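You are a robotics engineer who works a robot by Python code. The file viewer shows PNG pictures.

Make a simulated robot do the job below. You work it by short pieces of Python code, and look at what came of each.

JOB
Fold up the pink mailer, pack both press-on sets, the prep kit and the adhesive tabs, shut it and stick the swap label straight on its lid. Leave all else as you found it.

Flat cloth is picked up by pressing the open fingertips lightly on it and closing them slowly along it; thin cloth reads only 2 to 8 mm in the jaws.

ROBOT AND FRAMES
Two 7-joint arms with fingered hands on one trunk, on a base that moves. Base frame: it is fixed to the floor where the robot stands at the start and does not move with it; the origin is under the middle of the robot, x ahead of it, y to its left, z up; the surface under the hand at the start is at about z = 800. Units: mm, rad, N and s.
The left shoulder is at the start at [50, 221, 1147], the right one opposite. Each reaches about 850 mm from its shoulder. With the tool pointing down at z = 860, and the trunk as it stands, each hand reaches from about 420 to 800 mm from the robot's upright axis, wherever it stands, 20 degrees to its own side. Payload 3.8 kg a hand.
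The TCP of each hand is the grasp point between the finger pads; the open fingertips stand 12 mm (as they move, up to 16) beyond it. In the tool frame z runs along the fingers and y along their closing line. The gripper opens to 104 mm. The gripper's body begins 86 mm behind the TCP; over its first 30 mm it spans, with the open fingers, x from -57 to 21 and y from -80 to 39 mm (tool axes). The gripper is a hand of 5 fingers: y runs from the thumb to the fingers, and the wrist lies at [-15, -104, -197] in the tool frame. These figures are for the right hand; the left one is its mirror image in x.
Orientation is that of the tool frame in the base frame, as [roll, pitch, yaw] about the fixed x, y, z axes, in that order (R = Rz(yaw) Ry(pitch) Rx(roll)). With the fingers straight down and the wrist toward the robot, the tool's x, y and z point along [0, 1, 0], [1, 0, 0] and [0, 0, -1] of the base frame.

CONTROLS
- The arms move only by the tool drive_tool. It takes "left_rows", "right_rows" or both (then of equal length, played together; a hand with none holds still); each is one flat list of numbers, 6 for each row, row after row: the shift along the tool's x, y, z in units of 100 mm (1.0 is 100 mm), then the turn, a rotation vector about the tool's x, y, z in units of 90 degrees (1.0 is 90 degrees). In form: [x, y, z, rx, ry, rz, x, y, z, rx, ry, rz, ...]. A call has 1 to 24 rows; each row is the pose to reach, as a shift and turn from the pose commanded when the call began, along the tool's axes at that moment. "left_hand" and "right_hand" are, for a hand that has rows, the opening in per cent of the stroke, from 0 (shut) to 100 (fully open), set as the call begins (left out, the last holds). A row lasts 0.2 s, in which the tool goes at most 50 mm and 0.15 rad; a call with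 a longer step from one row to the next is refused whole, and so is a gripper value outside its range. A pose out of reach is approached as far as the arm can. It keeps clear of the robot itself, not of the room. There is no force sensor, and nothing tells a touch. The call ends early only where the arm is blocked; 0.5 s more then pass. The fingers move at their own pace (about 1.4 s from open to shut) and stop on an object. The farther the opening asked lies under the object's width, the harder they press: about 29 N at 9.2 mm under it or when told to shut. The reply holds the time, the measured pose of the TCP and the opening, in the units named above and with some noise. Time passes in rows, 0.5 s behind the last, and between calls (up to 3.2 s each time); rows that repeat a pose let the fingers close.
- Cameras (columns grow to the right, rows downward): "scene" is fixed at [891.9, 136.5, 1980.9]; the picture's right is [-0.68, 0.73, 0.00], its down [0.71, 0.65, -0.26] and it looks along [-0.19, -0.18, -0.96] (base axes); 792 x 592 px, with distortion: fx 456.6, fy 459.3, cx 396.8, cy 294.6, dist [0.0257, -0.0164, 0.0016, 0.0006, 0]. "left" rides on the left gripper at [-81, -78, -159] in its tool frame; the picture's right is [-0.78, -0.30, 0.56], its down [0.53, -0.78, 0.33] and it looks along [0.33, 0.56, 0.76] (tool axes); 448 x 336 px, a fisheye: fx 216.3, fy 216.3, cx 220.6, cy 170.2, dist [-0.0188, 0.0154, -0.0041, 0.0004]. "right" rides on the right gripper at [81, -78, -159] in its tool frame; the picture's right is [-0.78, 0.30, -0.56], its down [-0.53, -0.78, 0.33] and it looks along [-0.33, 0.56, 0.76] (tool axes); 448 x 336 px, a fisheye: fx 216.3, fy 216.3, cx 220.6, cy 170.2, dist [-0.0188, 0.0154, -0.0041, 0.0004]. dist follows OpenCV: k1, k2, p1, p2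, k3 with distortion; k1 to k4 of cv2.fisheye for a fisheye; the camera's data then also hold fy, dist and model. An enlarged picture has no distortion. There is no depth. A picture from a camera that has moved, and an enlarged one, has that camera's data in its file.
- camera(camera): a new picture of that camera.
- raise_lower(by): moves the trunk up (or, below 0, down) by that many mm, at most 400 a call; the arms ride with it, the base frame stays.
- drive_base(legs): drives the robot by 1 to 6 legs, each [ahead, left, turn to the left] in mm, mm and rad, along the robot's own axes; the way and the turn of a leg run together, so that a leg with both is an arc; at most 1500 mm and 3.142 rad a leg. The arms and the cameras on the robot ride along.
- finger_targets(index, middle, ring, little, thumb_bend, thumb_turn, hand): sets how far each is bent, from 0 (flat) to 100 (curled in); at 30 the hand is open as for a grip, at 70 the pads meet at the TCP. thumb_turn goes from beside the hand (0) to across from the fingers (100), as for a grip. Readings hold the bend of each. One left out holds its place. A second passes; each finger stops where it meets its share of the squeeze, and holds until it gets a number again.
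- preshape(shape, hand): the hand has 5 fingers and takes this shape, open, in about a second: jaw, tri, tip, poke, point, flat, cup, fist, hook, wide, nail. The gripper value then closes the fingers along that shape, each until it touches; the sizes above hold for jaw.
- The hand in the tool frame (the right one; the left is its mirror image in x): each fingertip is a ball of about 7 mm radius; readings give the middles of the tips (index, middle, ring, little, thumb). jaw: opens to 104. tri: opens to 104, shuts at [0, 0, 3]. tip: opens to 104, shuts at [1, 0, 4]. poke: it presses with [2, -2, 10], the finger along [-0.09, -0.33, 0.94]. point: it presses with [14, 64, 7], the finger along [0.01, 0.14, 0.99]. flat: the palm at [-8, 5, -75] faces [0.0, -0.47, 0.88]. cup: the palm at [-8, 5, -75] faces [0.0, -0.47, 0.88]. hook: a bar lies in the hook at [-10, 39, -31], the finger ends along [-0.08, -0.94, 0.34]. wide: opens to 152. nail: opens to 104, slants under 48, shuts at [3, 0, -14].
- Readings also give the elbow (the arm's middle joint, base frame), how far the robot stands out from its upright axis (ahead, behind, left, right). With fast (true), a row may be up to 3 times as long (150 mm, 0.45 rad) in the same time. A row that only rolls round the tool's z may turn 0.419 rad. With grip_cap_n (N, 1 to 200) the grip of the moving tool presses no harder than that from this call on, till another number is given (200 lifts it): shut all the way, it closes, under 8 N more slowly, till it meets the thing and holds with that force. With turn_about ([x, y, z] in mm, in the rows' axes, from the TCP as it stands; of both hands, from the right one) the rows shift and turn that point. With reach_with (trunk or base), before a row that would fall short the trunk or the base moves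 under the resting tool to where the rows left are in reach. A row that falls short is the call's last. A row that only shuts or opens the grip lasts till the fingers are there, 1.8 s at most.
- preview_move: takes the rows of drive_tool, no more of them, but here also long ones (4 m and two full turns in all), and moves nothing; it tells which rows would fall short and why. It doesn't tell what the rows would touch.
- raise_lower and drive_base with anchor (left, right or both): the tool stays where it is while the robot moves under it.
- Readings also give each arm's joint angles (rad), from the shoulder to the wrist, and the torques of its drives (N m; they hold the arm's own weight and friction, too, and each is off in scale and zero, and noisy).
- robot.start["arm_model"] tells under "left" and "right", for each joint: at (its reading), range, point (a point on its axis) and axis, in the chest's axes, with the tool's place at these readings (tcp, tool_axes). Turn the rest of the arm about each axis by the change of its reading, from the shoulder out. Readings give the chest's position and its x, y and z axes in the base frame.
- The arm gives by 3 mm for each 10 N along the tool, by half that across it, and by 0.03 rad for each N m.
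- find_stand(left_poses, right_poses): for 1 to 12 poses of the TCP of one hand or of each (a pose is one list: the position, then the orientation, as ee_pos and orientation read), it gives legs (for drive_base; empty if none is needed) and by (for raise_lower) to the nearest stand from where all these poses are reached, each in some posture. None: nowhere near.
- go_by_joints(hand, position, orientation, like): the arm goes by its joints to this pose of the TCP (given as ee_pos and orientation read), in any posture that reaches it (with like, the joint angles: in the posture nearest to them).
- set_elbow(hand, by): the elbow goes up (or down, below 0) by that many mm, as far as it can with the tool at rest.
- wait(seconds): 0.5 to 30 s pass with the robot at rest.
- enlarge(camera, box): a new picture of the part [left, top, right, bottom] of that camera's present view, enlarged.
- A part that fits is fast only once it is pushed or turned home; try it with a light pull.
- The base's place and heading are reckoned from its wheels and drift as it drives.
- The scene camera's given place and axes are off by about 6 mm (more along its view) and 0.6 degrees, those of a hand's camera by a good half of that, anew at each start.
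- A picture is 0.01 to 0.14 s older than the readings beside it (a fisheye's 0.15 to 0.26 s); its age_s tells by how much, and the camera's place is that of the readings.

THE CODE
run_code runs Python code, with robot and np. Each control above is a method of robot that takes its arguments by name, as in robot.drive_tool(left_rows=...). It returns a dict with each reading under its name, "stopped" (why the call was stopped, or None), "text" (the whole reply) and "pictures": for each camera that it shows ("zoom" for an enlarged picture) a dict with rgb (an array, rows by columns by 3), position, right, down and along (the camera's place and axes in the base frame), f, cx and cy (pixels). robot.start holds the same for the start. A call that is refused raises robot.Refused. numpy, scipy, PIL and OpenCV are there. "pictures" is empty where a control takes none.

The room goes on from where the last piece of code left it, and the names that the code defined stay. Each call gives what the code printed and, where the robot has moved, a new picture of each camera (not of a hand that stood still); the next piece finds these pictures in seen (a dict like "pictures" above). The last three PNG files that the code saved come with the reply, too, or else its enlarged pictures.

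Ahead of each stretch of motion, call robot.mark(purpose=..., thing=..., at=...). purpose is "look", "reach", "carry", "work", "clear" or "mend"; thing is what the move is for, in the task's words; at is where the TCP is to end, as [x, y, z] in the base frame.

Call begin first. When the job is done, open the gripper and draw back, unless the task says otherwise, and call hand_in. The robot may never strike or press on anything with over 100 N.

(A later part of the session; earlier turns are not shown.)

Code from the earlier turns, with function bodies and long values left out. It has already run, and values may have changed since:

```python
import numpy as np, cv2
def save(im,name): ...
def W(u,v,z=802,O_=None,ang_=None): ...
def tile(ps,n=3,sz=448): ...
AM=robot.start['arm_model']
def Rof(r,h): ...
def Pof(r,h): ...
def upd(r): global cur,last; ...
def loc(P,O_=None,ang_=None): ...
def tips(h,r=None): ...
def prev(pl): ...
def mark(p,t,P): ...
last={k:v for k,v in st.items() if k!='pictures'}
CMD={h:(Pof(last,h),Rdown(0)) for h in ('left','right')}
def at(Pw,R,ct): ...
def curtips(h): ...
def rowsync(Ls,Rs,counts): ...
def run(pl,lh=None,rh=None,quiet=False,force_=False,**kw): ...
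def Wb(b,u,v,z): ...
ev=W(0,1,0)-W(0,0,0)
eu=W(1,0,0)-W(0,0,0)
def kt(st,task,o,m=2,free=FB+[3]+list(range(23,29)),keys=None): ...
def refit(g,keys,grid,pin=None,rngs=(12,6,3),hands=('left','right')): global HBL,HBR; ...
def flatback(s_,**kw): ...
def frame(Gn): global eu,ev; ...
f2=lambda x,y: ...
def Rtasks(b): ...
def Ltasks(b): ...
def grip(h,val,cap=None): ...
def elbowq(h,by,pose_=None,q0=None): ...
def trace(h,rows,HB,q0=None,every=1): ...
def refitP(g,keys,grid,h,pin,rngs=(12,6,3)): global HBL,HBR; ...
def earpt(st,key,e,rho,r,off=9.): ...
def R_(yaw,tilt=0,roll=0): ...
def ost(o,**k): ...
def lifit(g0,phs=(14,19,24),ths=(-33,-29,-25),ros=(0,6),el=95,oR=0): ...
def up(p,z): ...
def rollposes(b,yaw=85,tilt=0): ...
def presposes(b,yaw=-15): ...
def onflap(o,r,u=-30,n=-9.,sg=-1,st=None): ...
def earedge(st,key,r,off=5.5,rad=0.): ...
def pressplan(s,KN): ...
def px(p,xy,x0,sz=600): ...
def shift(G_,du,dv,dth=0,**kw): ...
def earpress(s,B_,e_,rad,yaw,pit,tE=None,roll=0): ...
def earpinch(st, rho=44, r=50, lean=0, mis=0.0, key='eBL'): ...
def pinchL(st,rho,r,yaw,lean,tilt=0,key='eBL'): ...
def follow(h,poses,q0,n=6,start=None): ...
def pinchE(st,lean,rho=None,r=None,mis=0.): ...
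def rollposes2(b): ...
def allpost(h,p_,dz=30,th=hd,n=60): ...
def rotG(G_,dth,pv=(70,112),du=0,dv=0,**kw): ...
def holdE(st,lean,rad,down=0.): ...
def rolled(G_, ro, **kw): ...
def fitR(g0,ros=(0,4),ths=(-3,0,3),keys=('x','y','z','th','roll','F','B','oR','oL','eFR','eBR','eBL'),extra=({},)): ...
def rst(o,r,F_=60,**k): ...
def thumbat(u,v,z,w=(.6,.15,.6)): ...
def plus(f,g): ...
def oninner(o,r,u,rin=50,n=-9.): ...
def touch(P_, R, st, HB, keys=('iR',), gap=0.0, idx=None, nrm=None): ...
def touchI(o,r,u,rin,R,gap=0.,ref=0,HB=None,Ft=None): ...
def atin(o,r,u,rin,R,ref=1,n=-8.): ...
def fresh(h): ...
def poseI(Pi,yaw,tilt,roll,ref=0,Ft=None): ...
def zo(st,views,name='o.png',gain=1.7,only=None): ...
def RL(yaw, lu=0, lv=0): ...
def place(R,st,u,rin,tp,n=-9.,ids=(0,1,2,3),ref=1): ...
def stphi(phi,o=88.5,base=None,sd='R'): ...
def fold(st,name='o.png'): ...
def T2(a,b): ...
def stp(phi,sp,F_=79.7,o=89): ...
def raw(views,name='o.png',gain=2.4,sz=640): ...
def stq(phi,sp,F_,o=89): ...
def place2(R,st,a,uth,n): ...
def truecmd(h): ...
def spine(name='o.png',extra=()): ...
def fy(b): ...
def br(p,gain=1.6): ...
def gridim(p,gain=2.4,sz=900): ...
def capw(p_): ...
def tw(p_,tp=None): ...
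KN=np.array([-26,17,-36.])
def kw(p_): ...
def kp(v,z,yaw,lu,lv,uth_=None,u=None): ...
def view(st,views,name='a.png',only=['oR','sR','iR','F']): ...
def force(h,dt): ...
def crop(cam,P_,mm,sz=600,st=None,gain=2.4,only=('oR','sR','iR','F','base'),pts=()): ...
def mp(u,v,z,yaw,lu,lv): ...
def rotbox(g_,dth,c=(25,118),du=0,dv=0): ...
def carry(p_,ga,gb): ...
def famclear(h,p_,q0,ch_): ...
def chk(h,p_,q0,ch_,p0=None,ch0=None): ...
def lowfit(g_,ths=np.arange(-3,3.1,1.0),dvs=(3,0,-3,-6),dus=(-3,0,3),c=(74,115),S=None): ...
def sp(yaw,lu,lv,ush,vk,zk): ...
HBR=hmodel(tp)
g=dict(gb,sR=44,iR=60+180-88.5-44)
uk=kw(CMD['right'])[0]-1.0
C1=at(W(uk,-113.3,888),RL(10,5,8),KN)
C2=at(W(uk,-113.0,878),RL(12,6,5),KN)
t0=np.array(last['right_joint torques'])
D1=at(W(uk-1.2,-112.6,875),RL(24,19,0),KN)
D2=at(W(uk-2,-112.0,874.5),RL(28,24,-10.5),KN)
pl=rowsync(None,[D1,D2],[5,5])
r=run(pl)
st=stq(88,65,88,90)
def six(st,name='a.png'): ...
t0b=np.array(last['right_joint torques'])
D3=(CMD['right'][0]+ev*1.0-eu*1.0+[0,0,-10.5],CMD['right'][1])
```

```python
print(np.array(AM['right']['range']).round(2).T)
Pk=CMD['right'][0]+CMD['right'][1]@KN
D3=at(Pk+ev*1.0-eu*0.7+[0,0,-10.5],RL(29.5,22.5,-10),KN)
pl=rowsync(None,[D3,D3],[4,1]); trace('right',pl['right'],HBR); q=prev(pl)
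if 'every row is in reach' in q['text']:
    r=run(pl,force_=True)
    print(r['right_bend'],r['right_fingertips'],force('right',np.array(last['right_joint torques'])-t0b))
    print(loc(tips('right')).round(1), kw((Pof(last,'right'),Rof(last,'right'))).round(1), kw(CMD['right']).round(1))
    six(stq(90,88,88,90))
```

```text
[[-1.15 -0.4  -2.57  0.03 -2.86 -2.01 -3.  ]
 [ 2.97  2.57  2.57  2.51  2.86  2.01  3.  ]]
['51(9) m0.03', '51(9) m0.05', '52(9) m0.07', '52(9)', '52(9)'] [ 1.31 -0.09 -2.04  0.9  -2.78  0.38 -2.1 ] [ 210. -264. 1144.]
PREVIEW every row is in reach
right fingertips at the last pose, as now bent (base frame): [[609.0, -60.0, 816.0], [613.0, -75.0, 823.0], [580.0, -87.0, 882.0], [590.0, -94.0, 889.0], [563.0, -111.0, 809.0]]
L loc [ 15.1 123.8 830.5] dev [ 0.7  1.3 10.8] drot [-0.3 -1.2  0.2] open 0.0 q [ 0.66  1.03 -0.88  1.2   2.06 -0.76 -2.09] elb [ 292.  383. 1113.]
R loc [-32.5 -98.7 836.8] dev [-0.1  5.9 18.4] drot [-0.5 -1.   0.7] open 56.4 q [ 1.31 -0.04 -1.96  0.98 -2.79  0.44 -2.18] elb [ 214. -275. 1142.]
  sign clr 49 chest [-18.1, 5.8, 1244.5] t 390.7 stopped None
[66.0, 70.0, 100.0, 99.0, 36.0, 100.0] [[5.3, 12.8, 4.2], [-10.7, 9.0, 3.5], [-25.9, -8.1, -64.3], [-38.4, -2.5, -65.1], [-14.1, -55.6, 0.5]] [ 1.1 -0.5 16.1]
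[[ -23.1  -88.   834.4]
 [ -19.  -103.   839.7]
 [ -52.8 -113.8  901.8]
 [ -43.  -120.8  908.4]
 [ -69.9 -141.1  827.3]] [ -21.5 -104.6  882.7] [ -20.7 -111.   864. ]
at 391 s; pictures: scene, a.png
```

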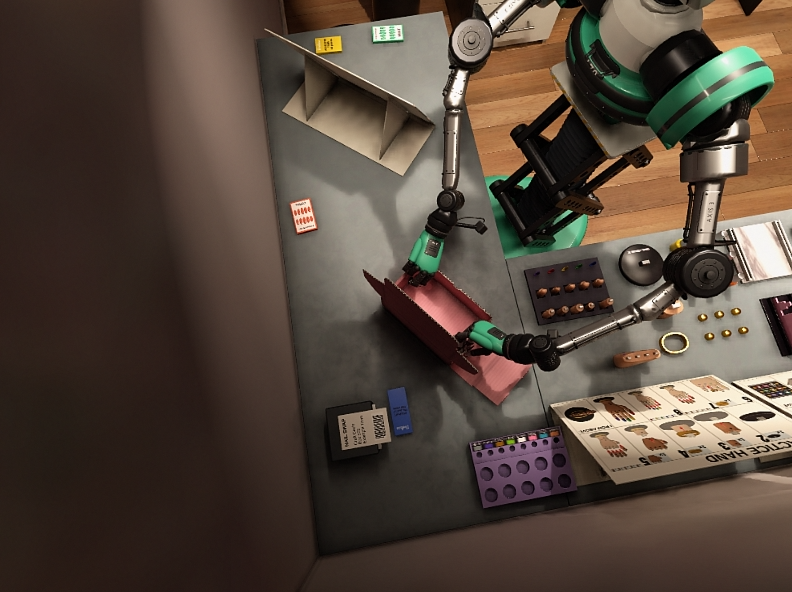

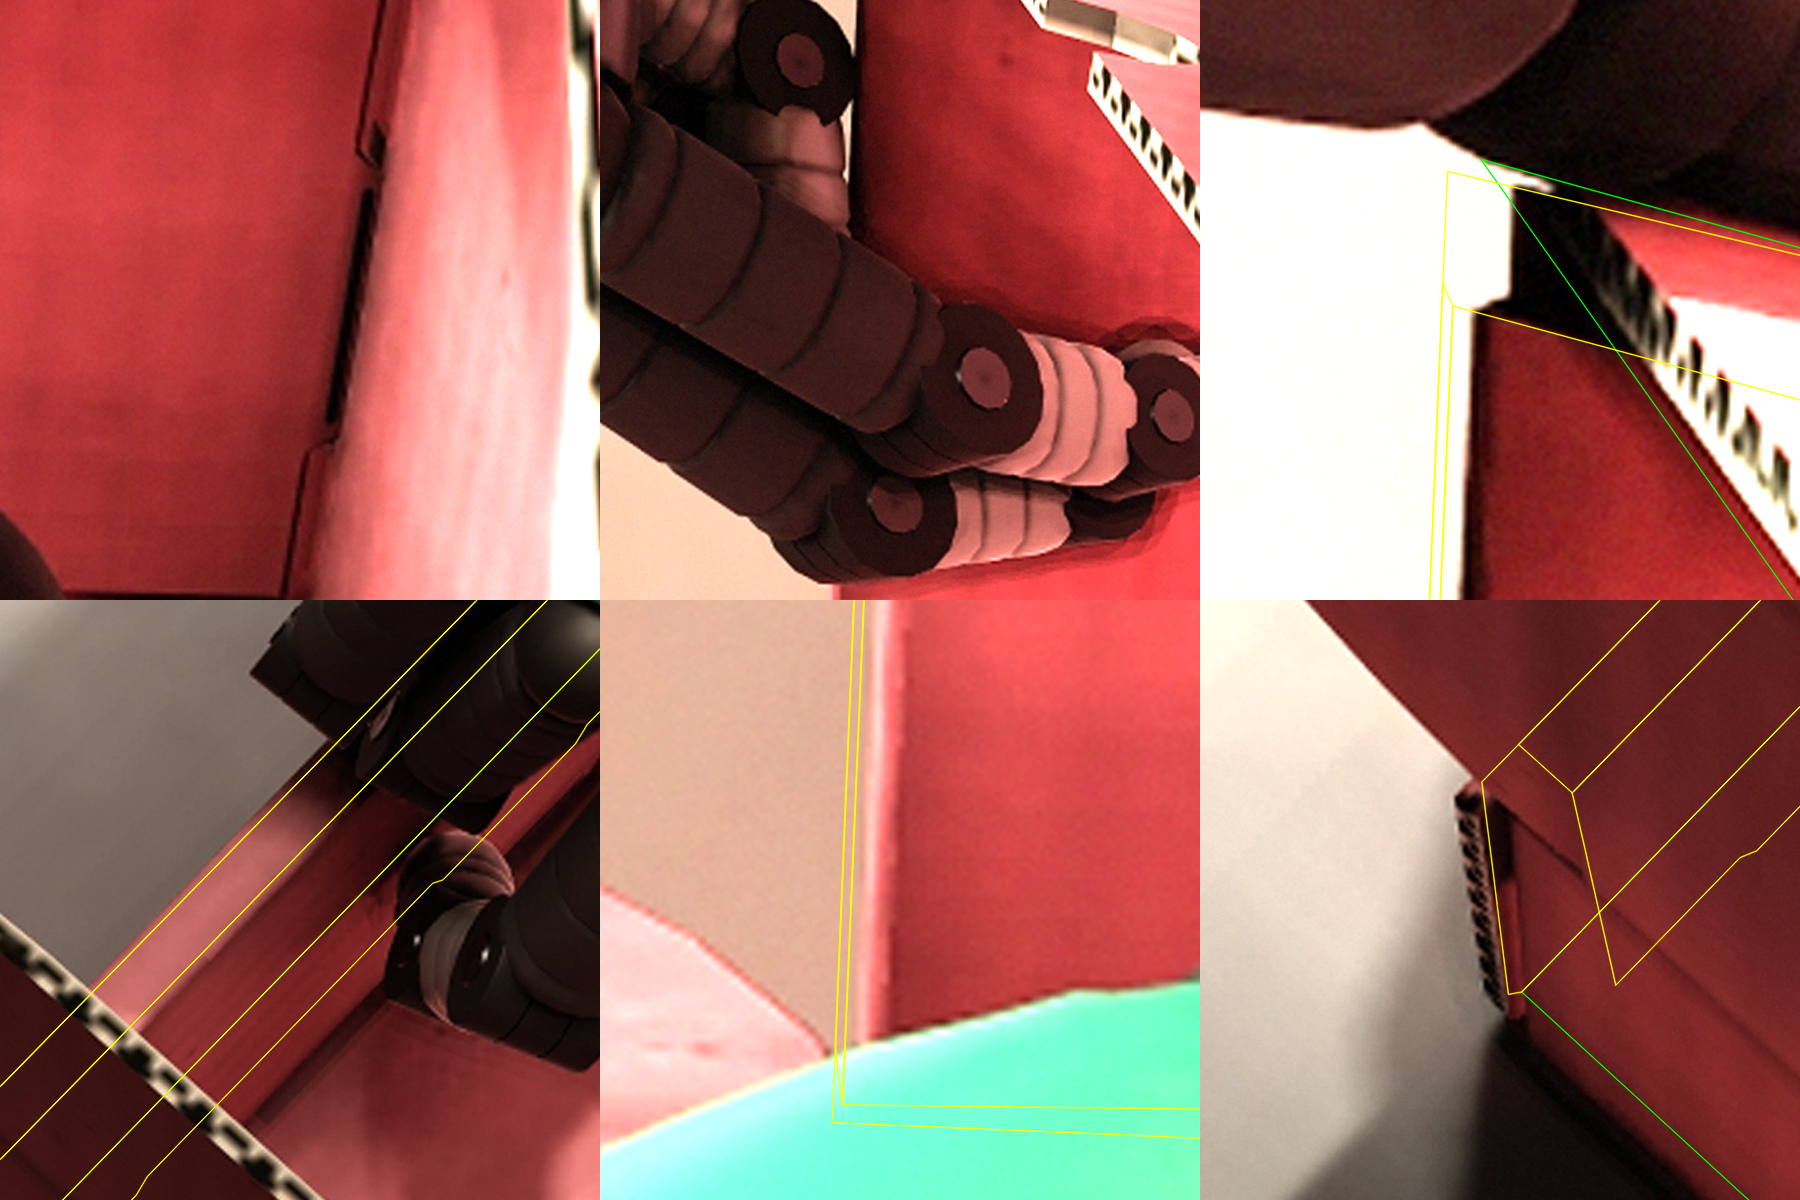

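```python
Pk=CMD['right'][0]+CMD['right'][1]@KN
D4=at(Pk+ev*0.5,RL(34,23,-12.5),KN)
pl=rowsync(None,[D4,D4],[3,1]); trace('right',pl['right'],HBR); q=prev(pl)
assert 'every row is in reach' in q['text']
r=run(pl,force_=True)
print(r['right_bend'],r['right_fingertips'],force('right',np.array(last['right_joint torques'])-t0b))
print(loc(tips('right')).round(1), kw((Pof(last,'right'),Rof(last,'right'))).round(1), kw(CMD['right']).round(1))
six(stq(90,88,88,90))
```

```text
['49(9)', '49(9)', '49(9)', '49(9)'] [ 1.32 -0.08 -2.04  0.91 -2.68  0.37 -2.27] [ 212. -267. 1146.]
PREVIEW every row is in reach
right fingertips at the last pose, as now bent (base frame): [[608.0, -63.0, 814.0], [613.0, -79.0, 821.0], [581.0, -86.0, 884.0], [591.0, -93.0, 891.0], [564.0, -120.0, 812.0]]
L loc [ 15.  123.8 830.5] dev [ 0.6  1.3 10.8] drot [-0.3 -1.1  0.3] open 0.0 q [ 0.66  1.03 -0.88  1.19  2.06 -0.76 -2.09] elb [ 292.  383. 1113.]
R loc [ -33.4 -101.3  835.3] dev [-0.4  7.  17.2] drot [-0.2 -0.9  0.8] open 55.5 q [ 1.29 -0.04 -1.92  0.97 -2.7   0.42 -2.4 ] elb [ 213. -274. 1143.]
  sign clr 48 chest [-19.1, 5.5, 1245.6] t 392.0 stopped None
[66.0, 69.0, 100.0, 99.0, 33.0, 100.0] [[5.3, 12.8, 4.2], [-10.9, 9.7, 3.1], [-24.2, -8.8, -65.1], [-38.4, -2.5, -65.1], [-13.4, -55.0, 0.7]] [6.2 3.6 9.9]
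[[ -24.8  -90.1  832. ]
 [ -19.2 -104.   838.9]
 [ -54.  -112.3  901.3]
 [ -41.9 -119.   908.3]
 [ -67.4 -146.1  828.8]] [ -21.8 -103.1  881.4] [ -20.7 -110.5  864. ]
at 392 s; pictures: scene, right, a.png
```

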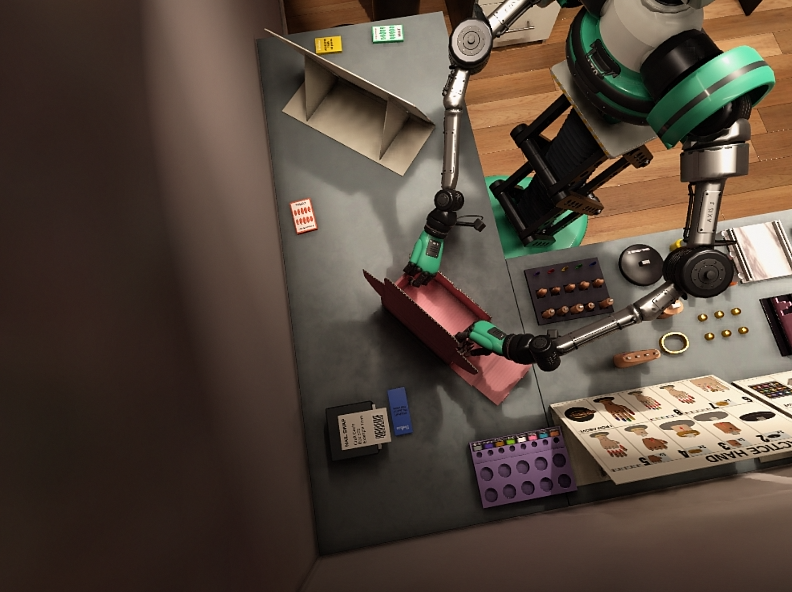

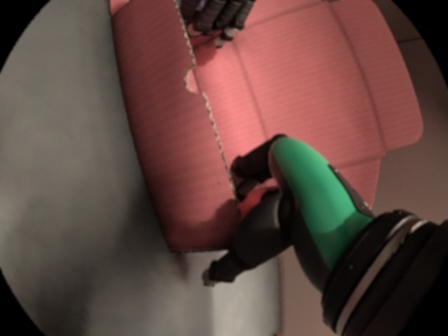

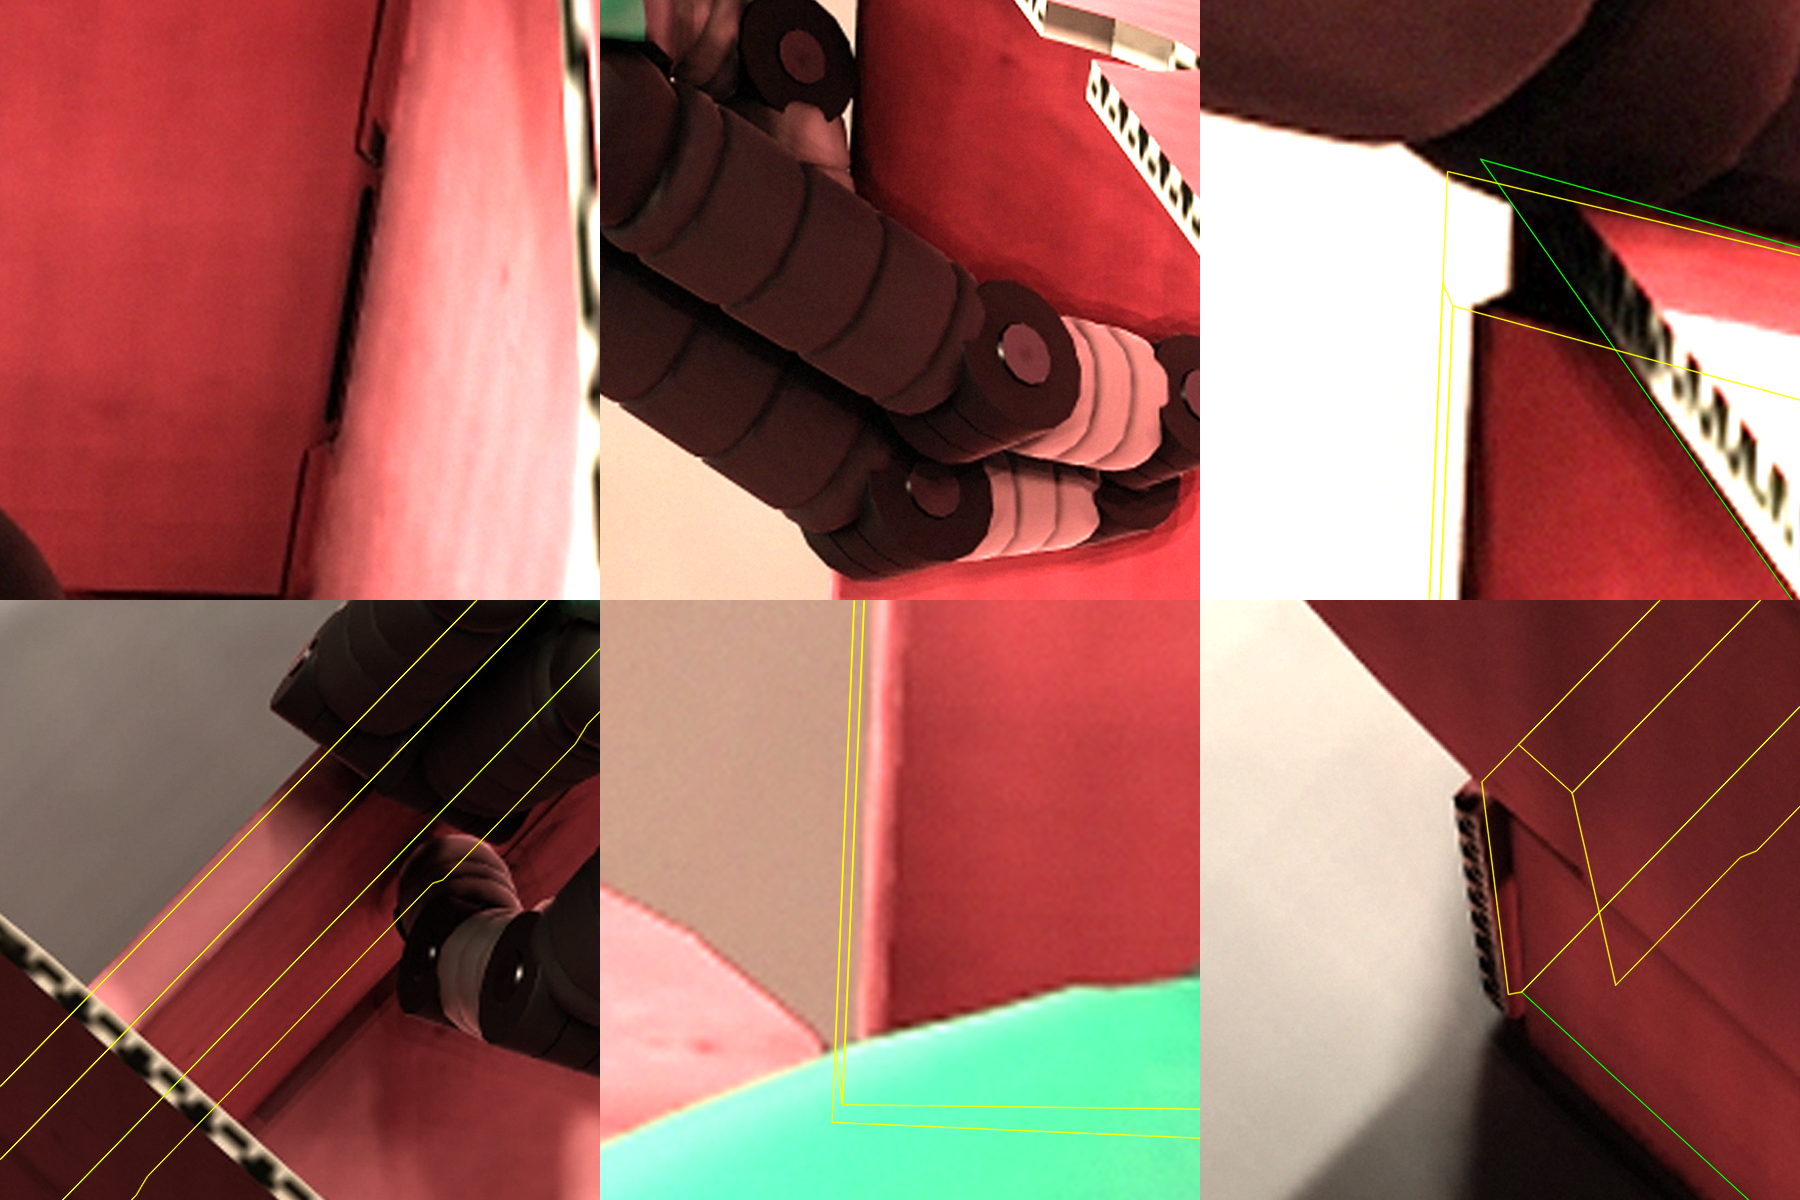

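```python
D5=(CMD['right'][0]+ev*5.0+[0,0,17],CMD['right'][1])
pl=rowsync(None,[D5],[4]); r=run(pl,force_=True)
print(r['right_bend'],r['right_fingertips'],force('right',np.array(last['right_joint torques'])-t0b))
print(loc(tips('right')).round(1), kw((Pof(last,'right'),Rof(last,'right'))).round(1), kw(CMD['right']).round(1))
six(stq(90,88,88,90))
```

```text
L loc [ 15.4 123.7 830.4] dev [ 1.   1.2 10.7] drot [-0.2 -1.   0.2] open 0.0 q [ 0.66  1.04 -0.88  1.2   2.06 -0.76 -2.09] elb [ 291.  380. 1116.]
R loc [ -34.3 -101.2  837.2] dev [-1.3  2.1  2.1] drot [-0.2 -0.3  0.3] open 57.9 q [ 1.29 -0.02 -1.89  0.99 -2.68  0.45 -2.43] elb [ 213. -282. 1138.]
  sign clr 45 chest [-16.6, 4.8, 1246.1] t 393.3 stopped None
[66.0, 69.0, 100.0, 99.0, 36.0, 100.0] [[5.3, 12.8, 4.2], [-11.1, 9.2, 3.8], [-25.1, -9.9, -63.6], [-38.4, -2.5, -65.1], [-17.0, -57.0, -0.9]] [  2.1  -1.9 -13.1]
[[ -25.6  -90.1  833.9]
 [ -20.  -104.7  840. ]
 [ -54.  -113.7  902.2]
 [ -42.1 -118.9  910.3]
 [ -69.1 -149.3  833.5]] [ -22.2 -103.2  883.2] [ -20.7 -105.5  881. ]
at 393 s; pictures: scene, a.png
```

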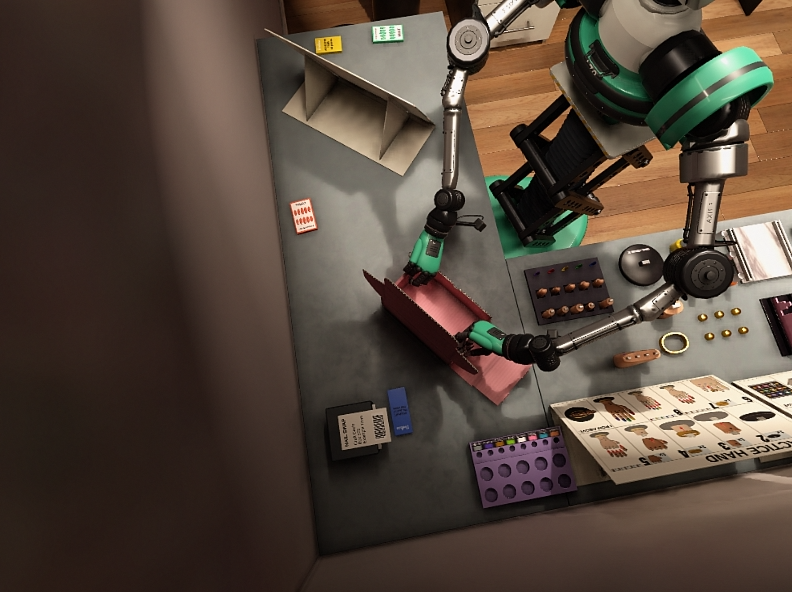

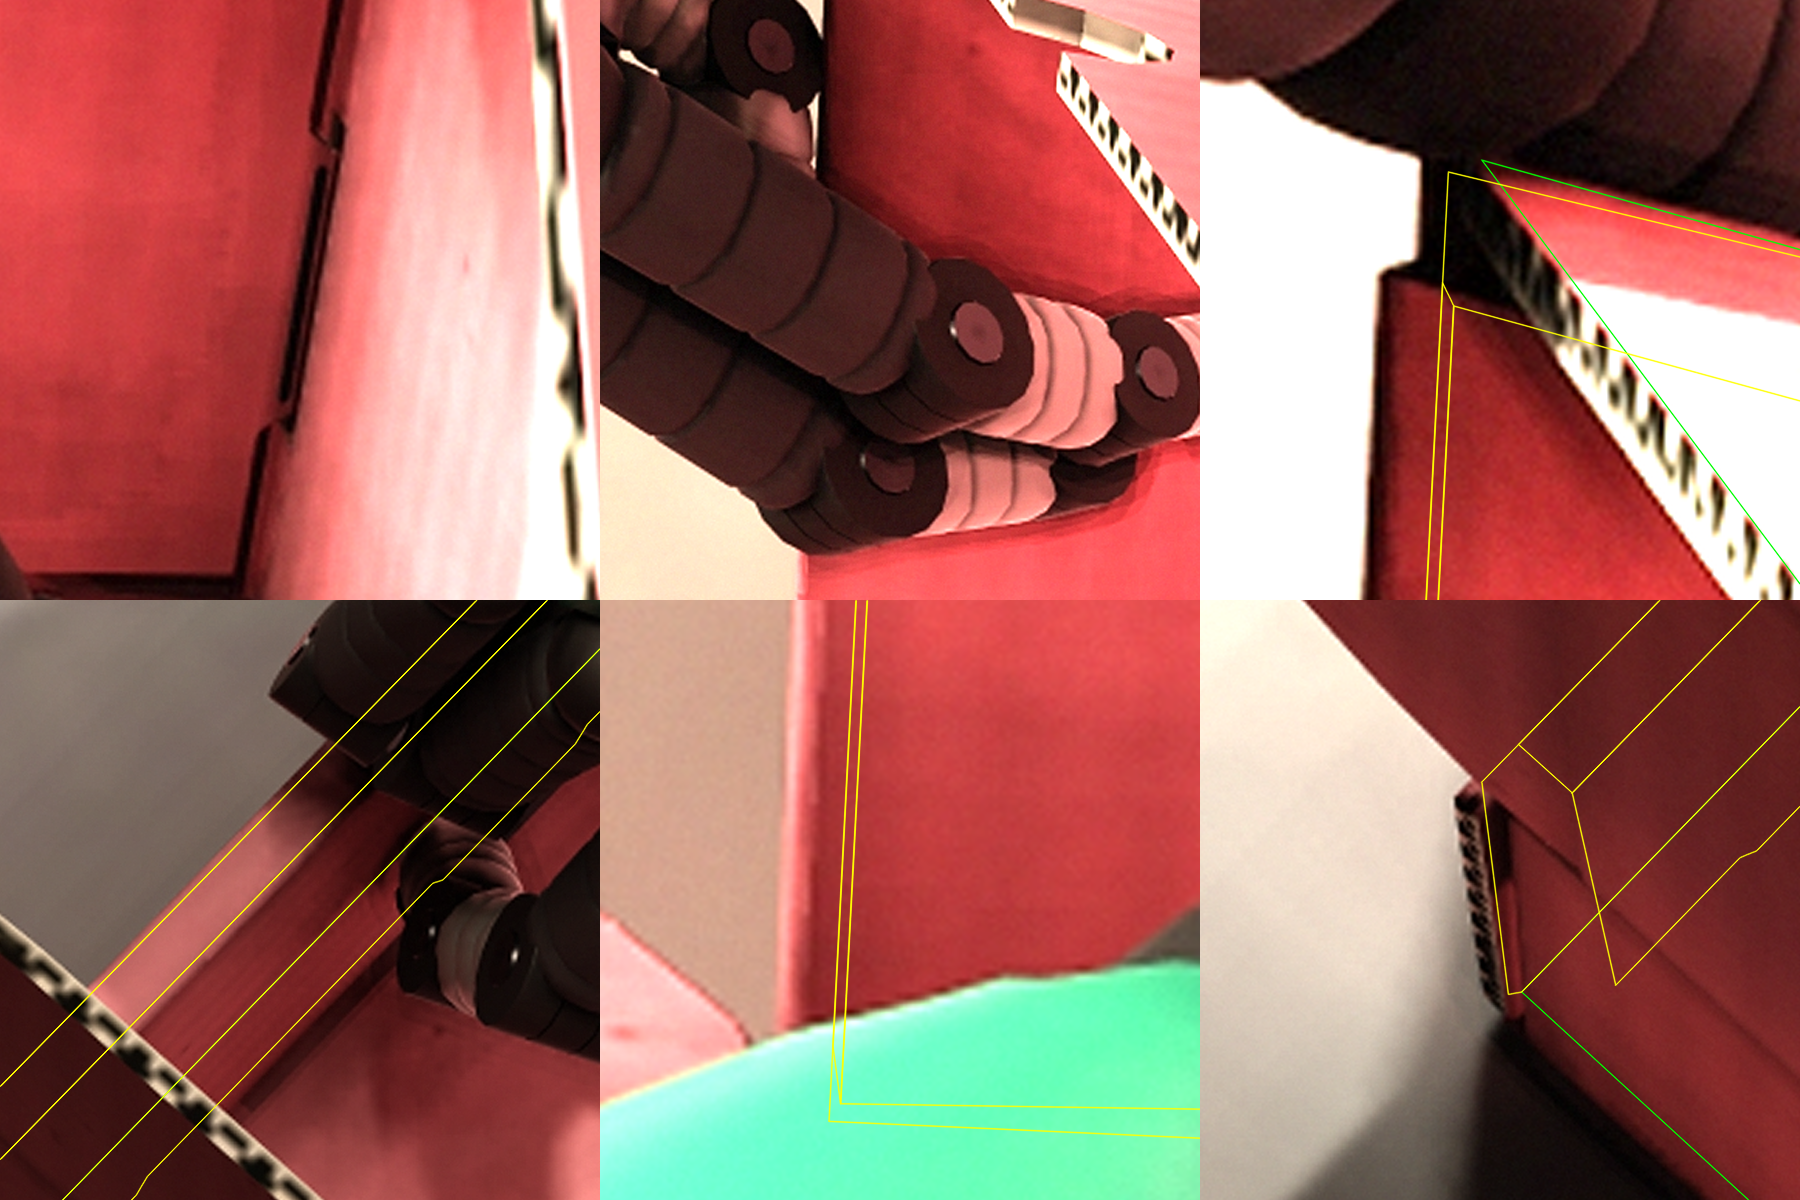

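```python
D6=(CMD['right'][0]-ev*4.5+[0,0,-16.5],CMD['right'][1])
pl=rowsync(None,[D6,D6],[4,1]); r=run(pl,force_=True)
print(r['right_bend'],r['right_fingertips'],force('right',np.array(last['right_joint torques'])-t0b))
print(loc(tips('right')).round(1), kw((Pof(last,'right'),Rof(last,'right'))).round(1), kw(CMD['right']).round(1))
six(stq(90,88,88,90))
```

```text
L loc [ 15.1 123.7 830.5] dev [ 0.7  1.2 10.8] drot [-0.3 -1.3  0.2] open 0.0 q [ 0.66  1.03 -0.88  1.19  2.06 -0.76 -2.09] elb [ 290.  381. 1117.]
R loc [ -34.  -100.8  836.4] dev [-1.   7.  17.8] drot [-0.3 -0.9  0.7] open 60.0 q [ 1.26 -0.03 -1.85  0.97 -2.7   0.44 -2.47] elb [ 207. -276. 1133.]
  sign clr 48 chest [-19.2, 6.9, 1246.0] t 394.8 stopped None
[66.0, 70.0, 100.0, 99.0, 33.0, 100.0] [[5.3, 12.8, 4.2], [-10.2, 7.8, 2.3], [-25.1, -7.8, -65.6], [-38.4, -2.5, -65.1], [-17.2, -58.2, -1.1]] [10.6  3.2  7.8]
[[ -25.4  -89.6  833.1]
 [ -21.9 -104.1  840.1]
 [ -53.5 -111.6  903.4]
 [ -42.5 -118.4  909.5]
 [ -69.3 -150.   832.5]] [ -22.4 -102.6  882.5] [ -20.7 -110.   864.5]
at 395 s; pictures: scene, a.png
```

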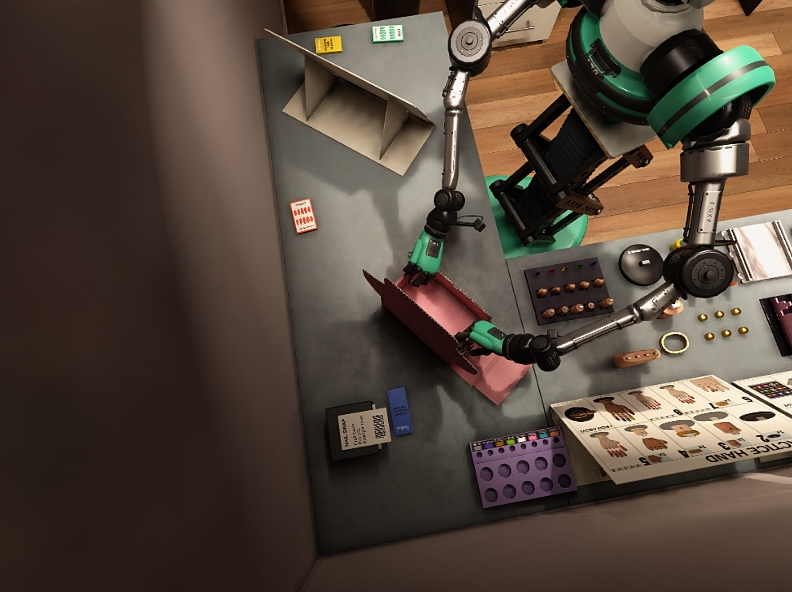

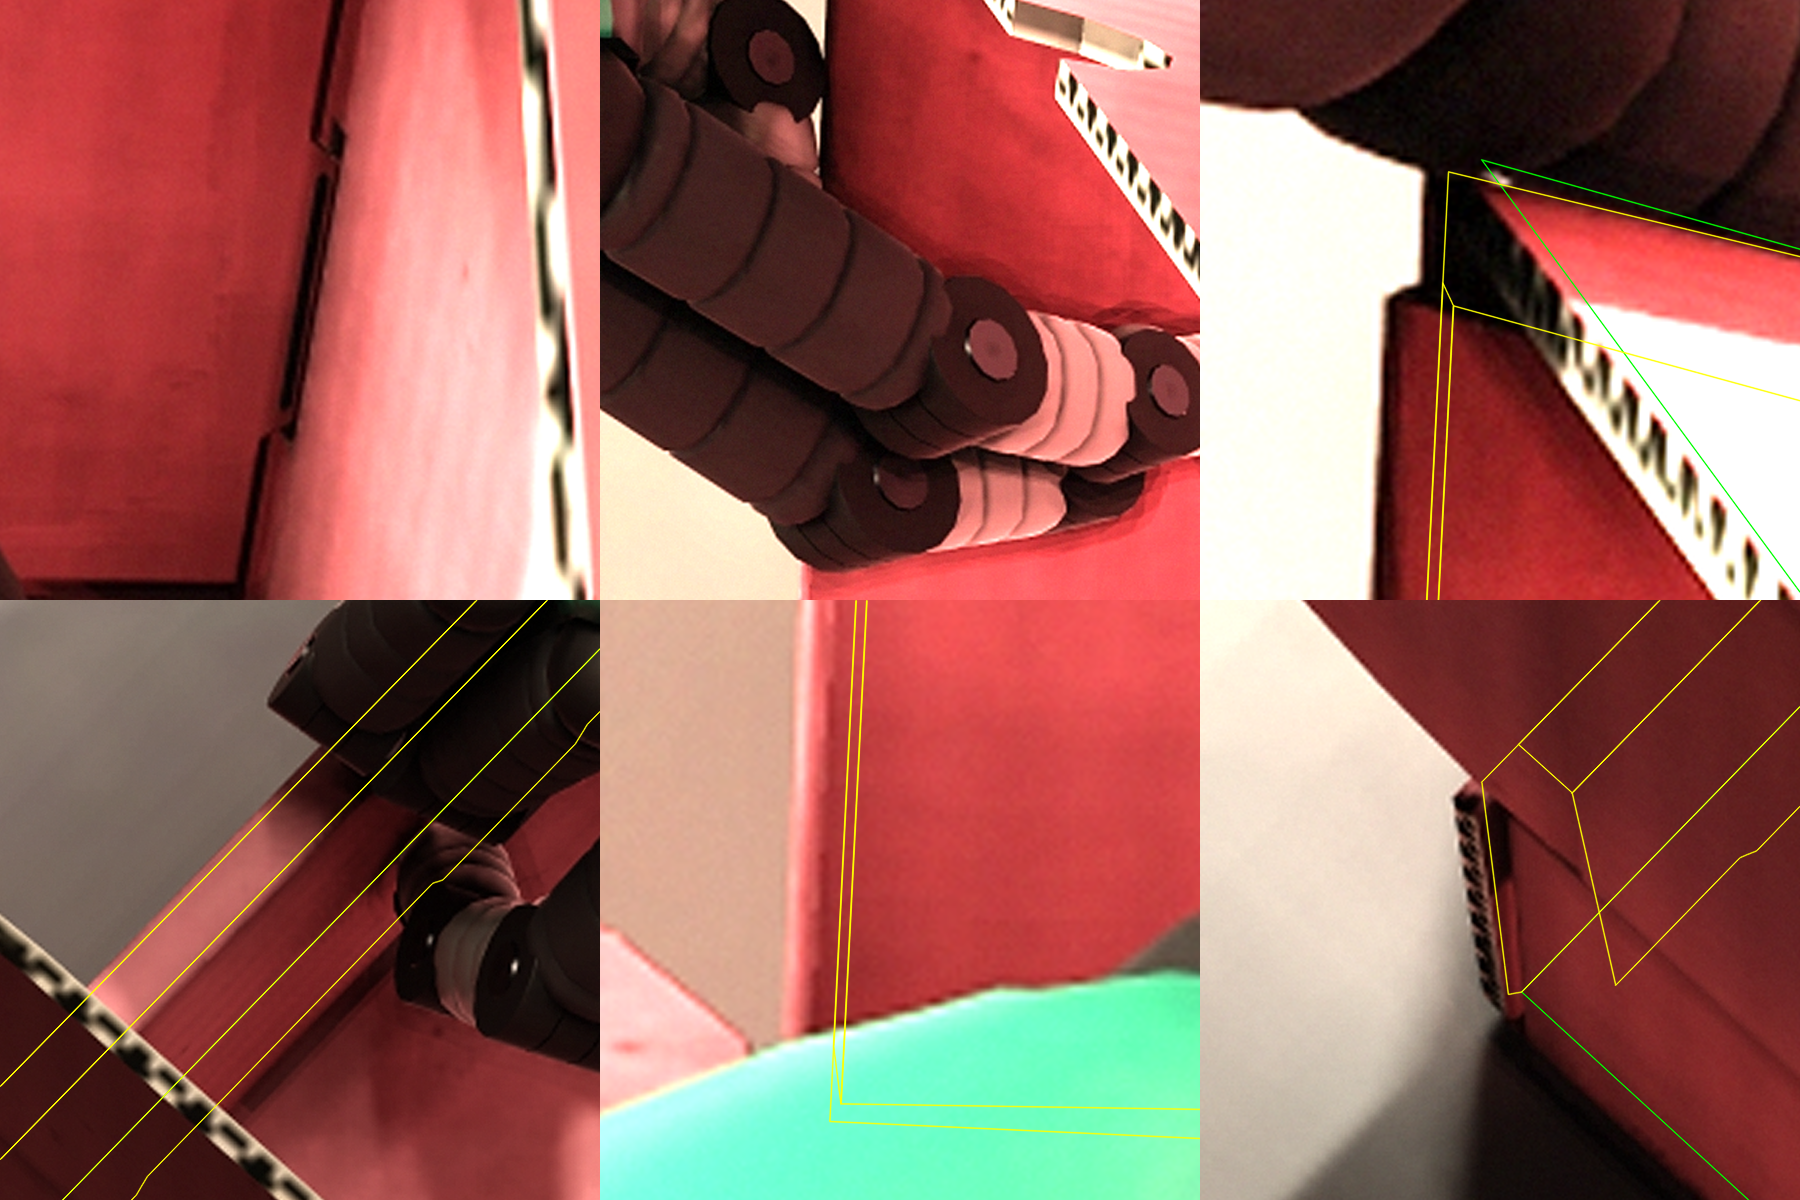

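```python
Pk=Pof(last,'right')+Rof(last,'right')@KN
D7=at(Pk+ev*1.0+[0,0,3],RL(33,22,-10),KN); D8=at(Pk+ev*5+[0,0,9],RL(32,20,-3),KN)
print(tw(D8)[[1,4]].round(1))
mark('clear','pink mailer: right side wall',D8[0])
pl=rowsync(None,[D7,D8],[3,3]); trace('right',pl['right'],HBR); r=run(pl,force_=True)
print(loc(tips('right')).round(1))
six(stq(90,88,88,90))
```

```text
[[ -24.5  -91.2  849.6]
 [ -74.7 -132.9  837.1]]
['48(9)', '48(9)', '47(9)', '46(9)', '45(9)', '43(9)'] [ 1.27  0.   -1.81  0.99 -2.55  0.39 -2.46] [ 203. -284. 1137.]
L loc [ 15.4 122.4 829.4] dev [ 1.  -0.1  9.7] drot [-0.2 -1.2  0.3] open 0.0 q [ 0.65  1.03 -0.87  1.2   2.06 -0.76 -2.09] elb [ 292.  381. 1114.]
R loc [-38.6 -92.  848.1] dev [-2.1 -5.1  0.7] drot [-0.4 -0.1 -0.1] open 51.2 q [ 1.27  0.02 -1.81  1.02 -2.58  0.41 -2.44] elb [ 206. -290. 1136.]
  sign clr 41 chest [-17.7, 4.9, 1246.8] t 396.5 stopped None
[[ -29.6  -80.8  846.2]
 [ -29.9  -99.7  849.5]
 [ -55.4 -114.8  909.5]
 [ -43.9 -121.8  917.4]
 [ -74.  -127.2  834.4]]
at 396 s; pictures: scene, right, a.png
```

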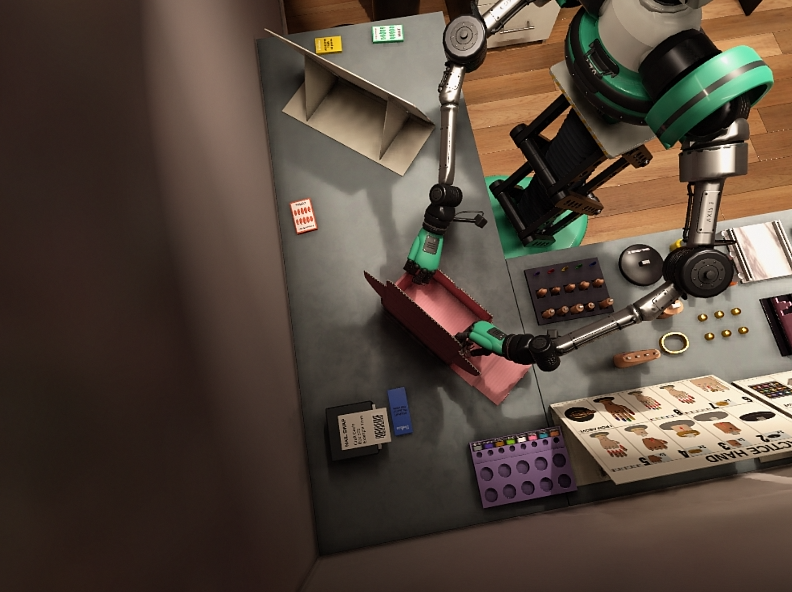

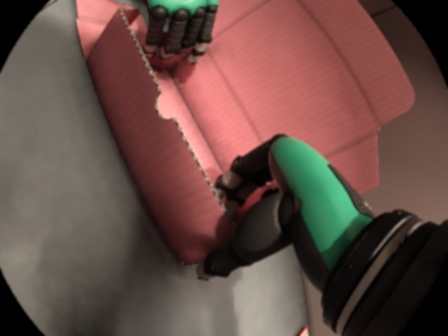

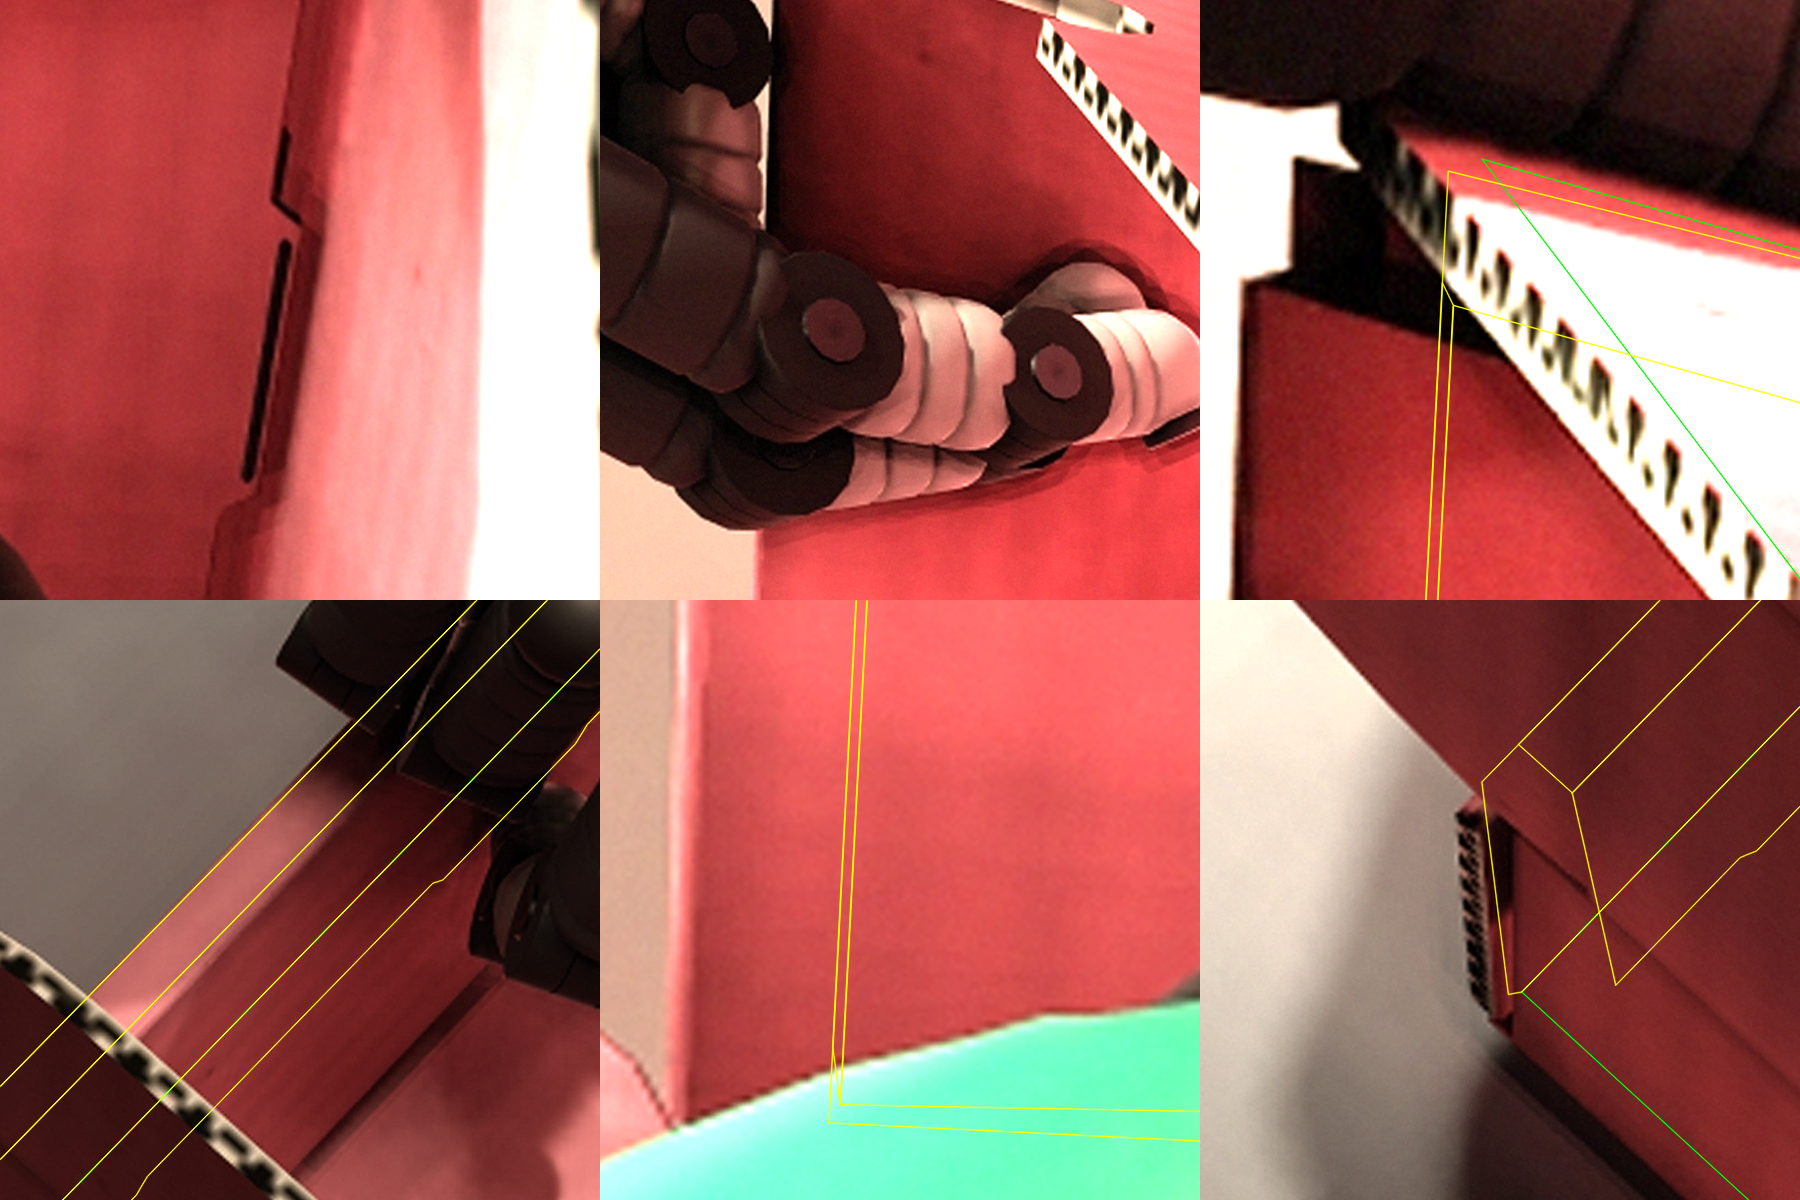

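```python
print(last['right_bend'],fresh('right').round(1))
ims=[crop('left',Wb(g,40,-112,806),22,sz=700),crop('scene',Wb(g,-10,-105,810),22,sz=700,gain=2.0),crop('right',Wb(g,-76,-120,845),40,sz=700,gain=2.2)]
save(tile(ims,3,700),'a.png')
# the flat left flap shows the same tab and slot in plan
ims=[crop('scene',Wb(g,-40,270,806),22,sz=700,gain=1.3),crop('left',Wb(g,-40,270,806),25,sz=700,gain=1.3),crop('right',Wb(g,-40,112,806),25,sz=700,gain=1.3)]
save(tile(ims,3,700),'b.png')
```

```text
[66.0, 71.0, 99.0, 99.0, 34.0, 100.0] [[  5.9  12.7   4.7]
 [-11.    3.5   1.9]
 [-24.9 -10.4 -61.5]
 [-38.   -3.3 -64.9]
 [ -9.3 -51.    3.3]]
at 396 s; pictures: scene
```

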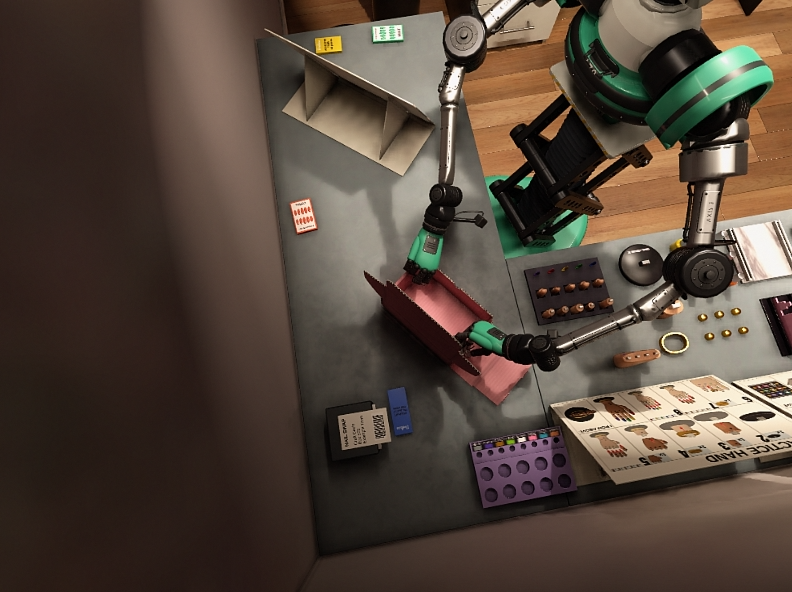

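```python
ims=[crop('left',Wb(g,40,-112,806),22),crop('scene',Wb(g,-10,-105,810),22,gain=2.0),crop('right',Wb(g,-76,-120,845),40,gain=2.2),
crop('scene',Wb(g,-40,270,806),22,gain=1.3),crop('left',Wb(g,-40,270,806),25,gain=1.3),crop('right',Wb(g,-40,112,806),25,gain=1.3)]
save(tile(ims,3,600),'a.png')
```

```text
at 396 s; pictures: a.png
```

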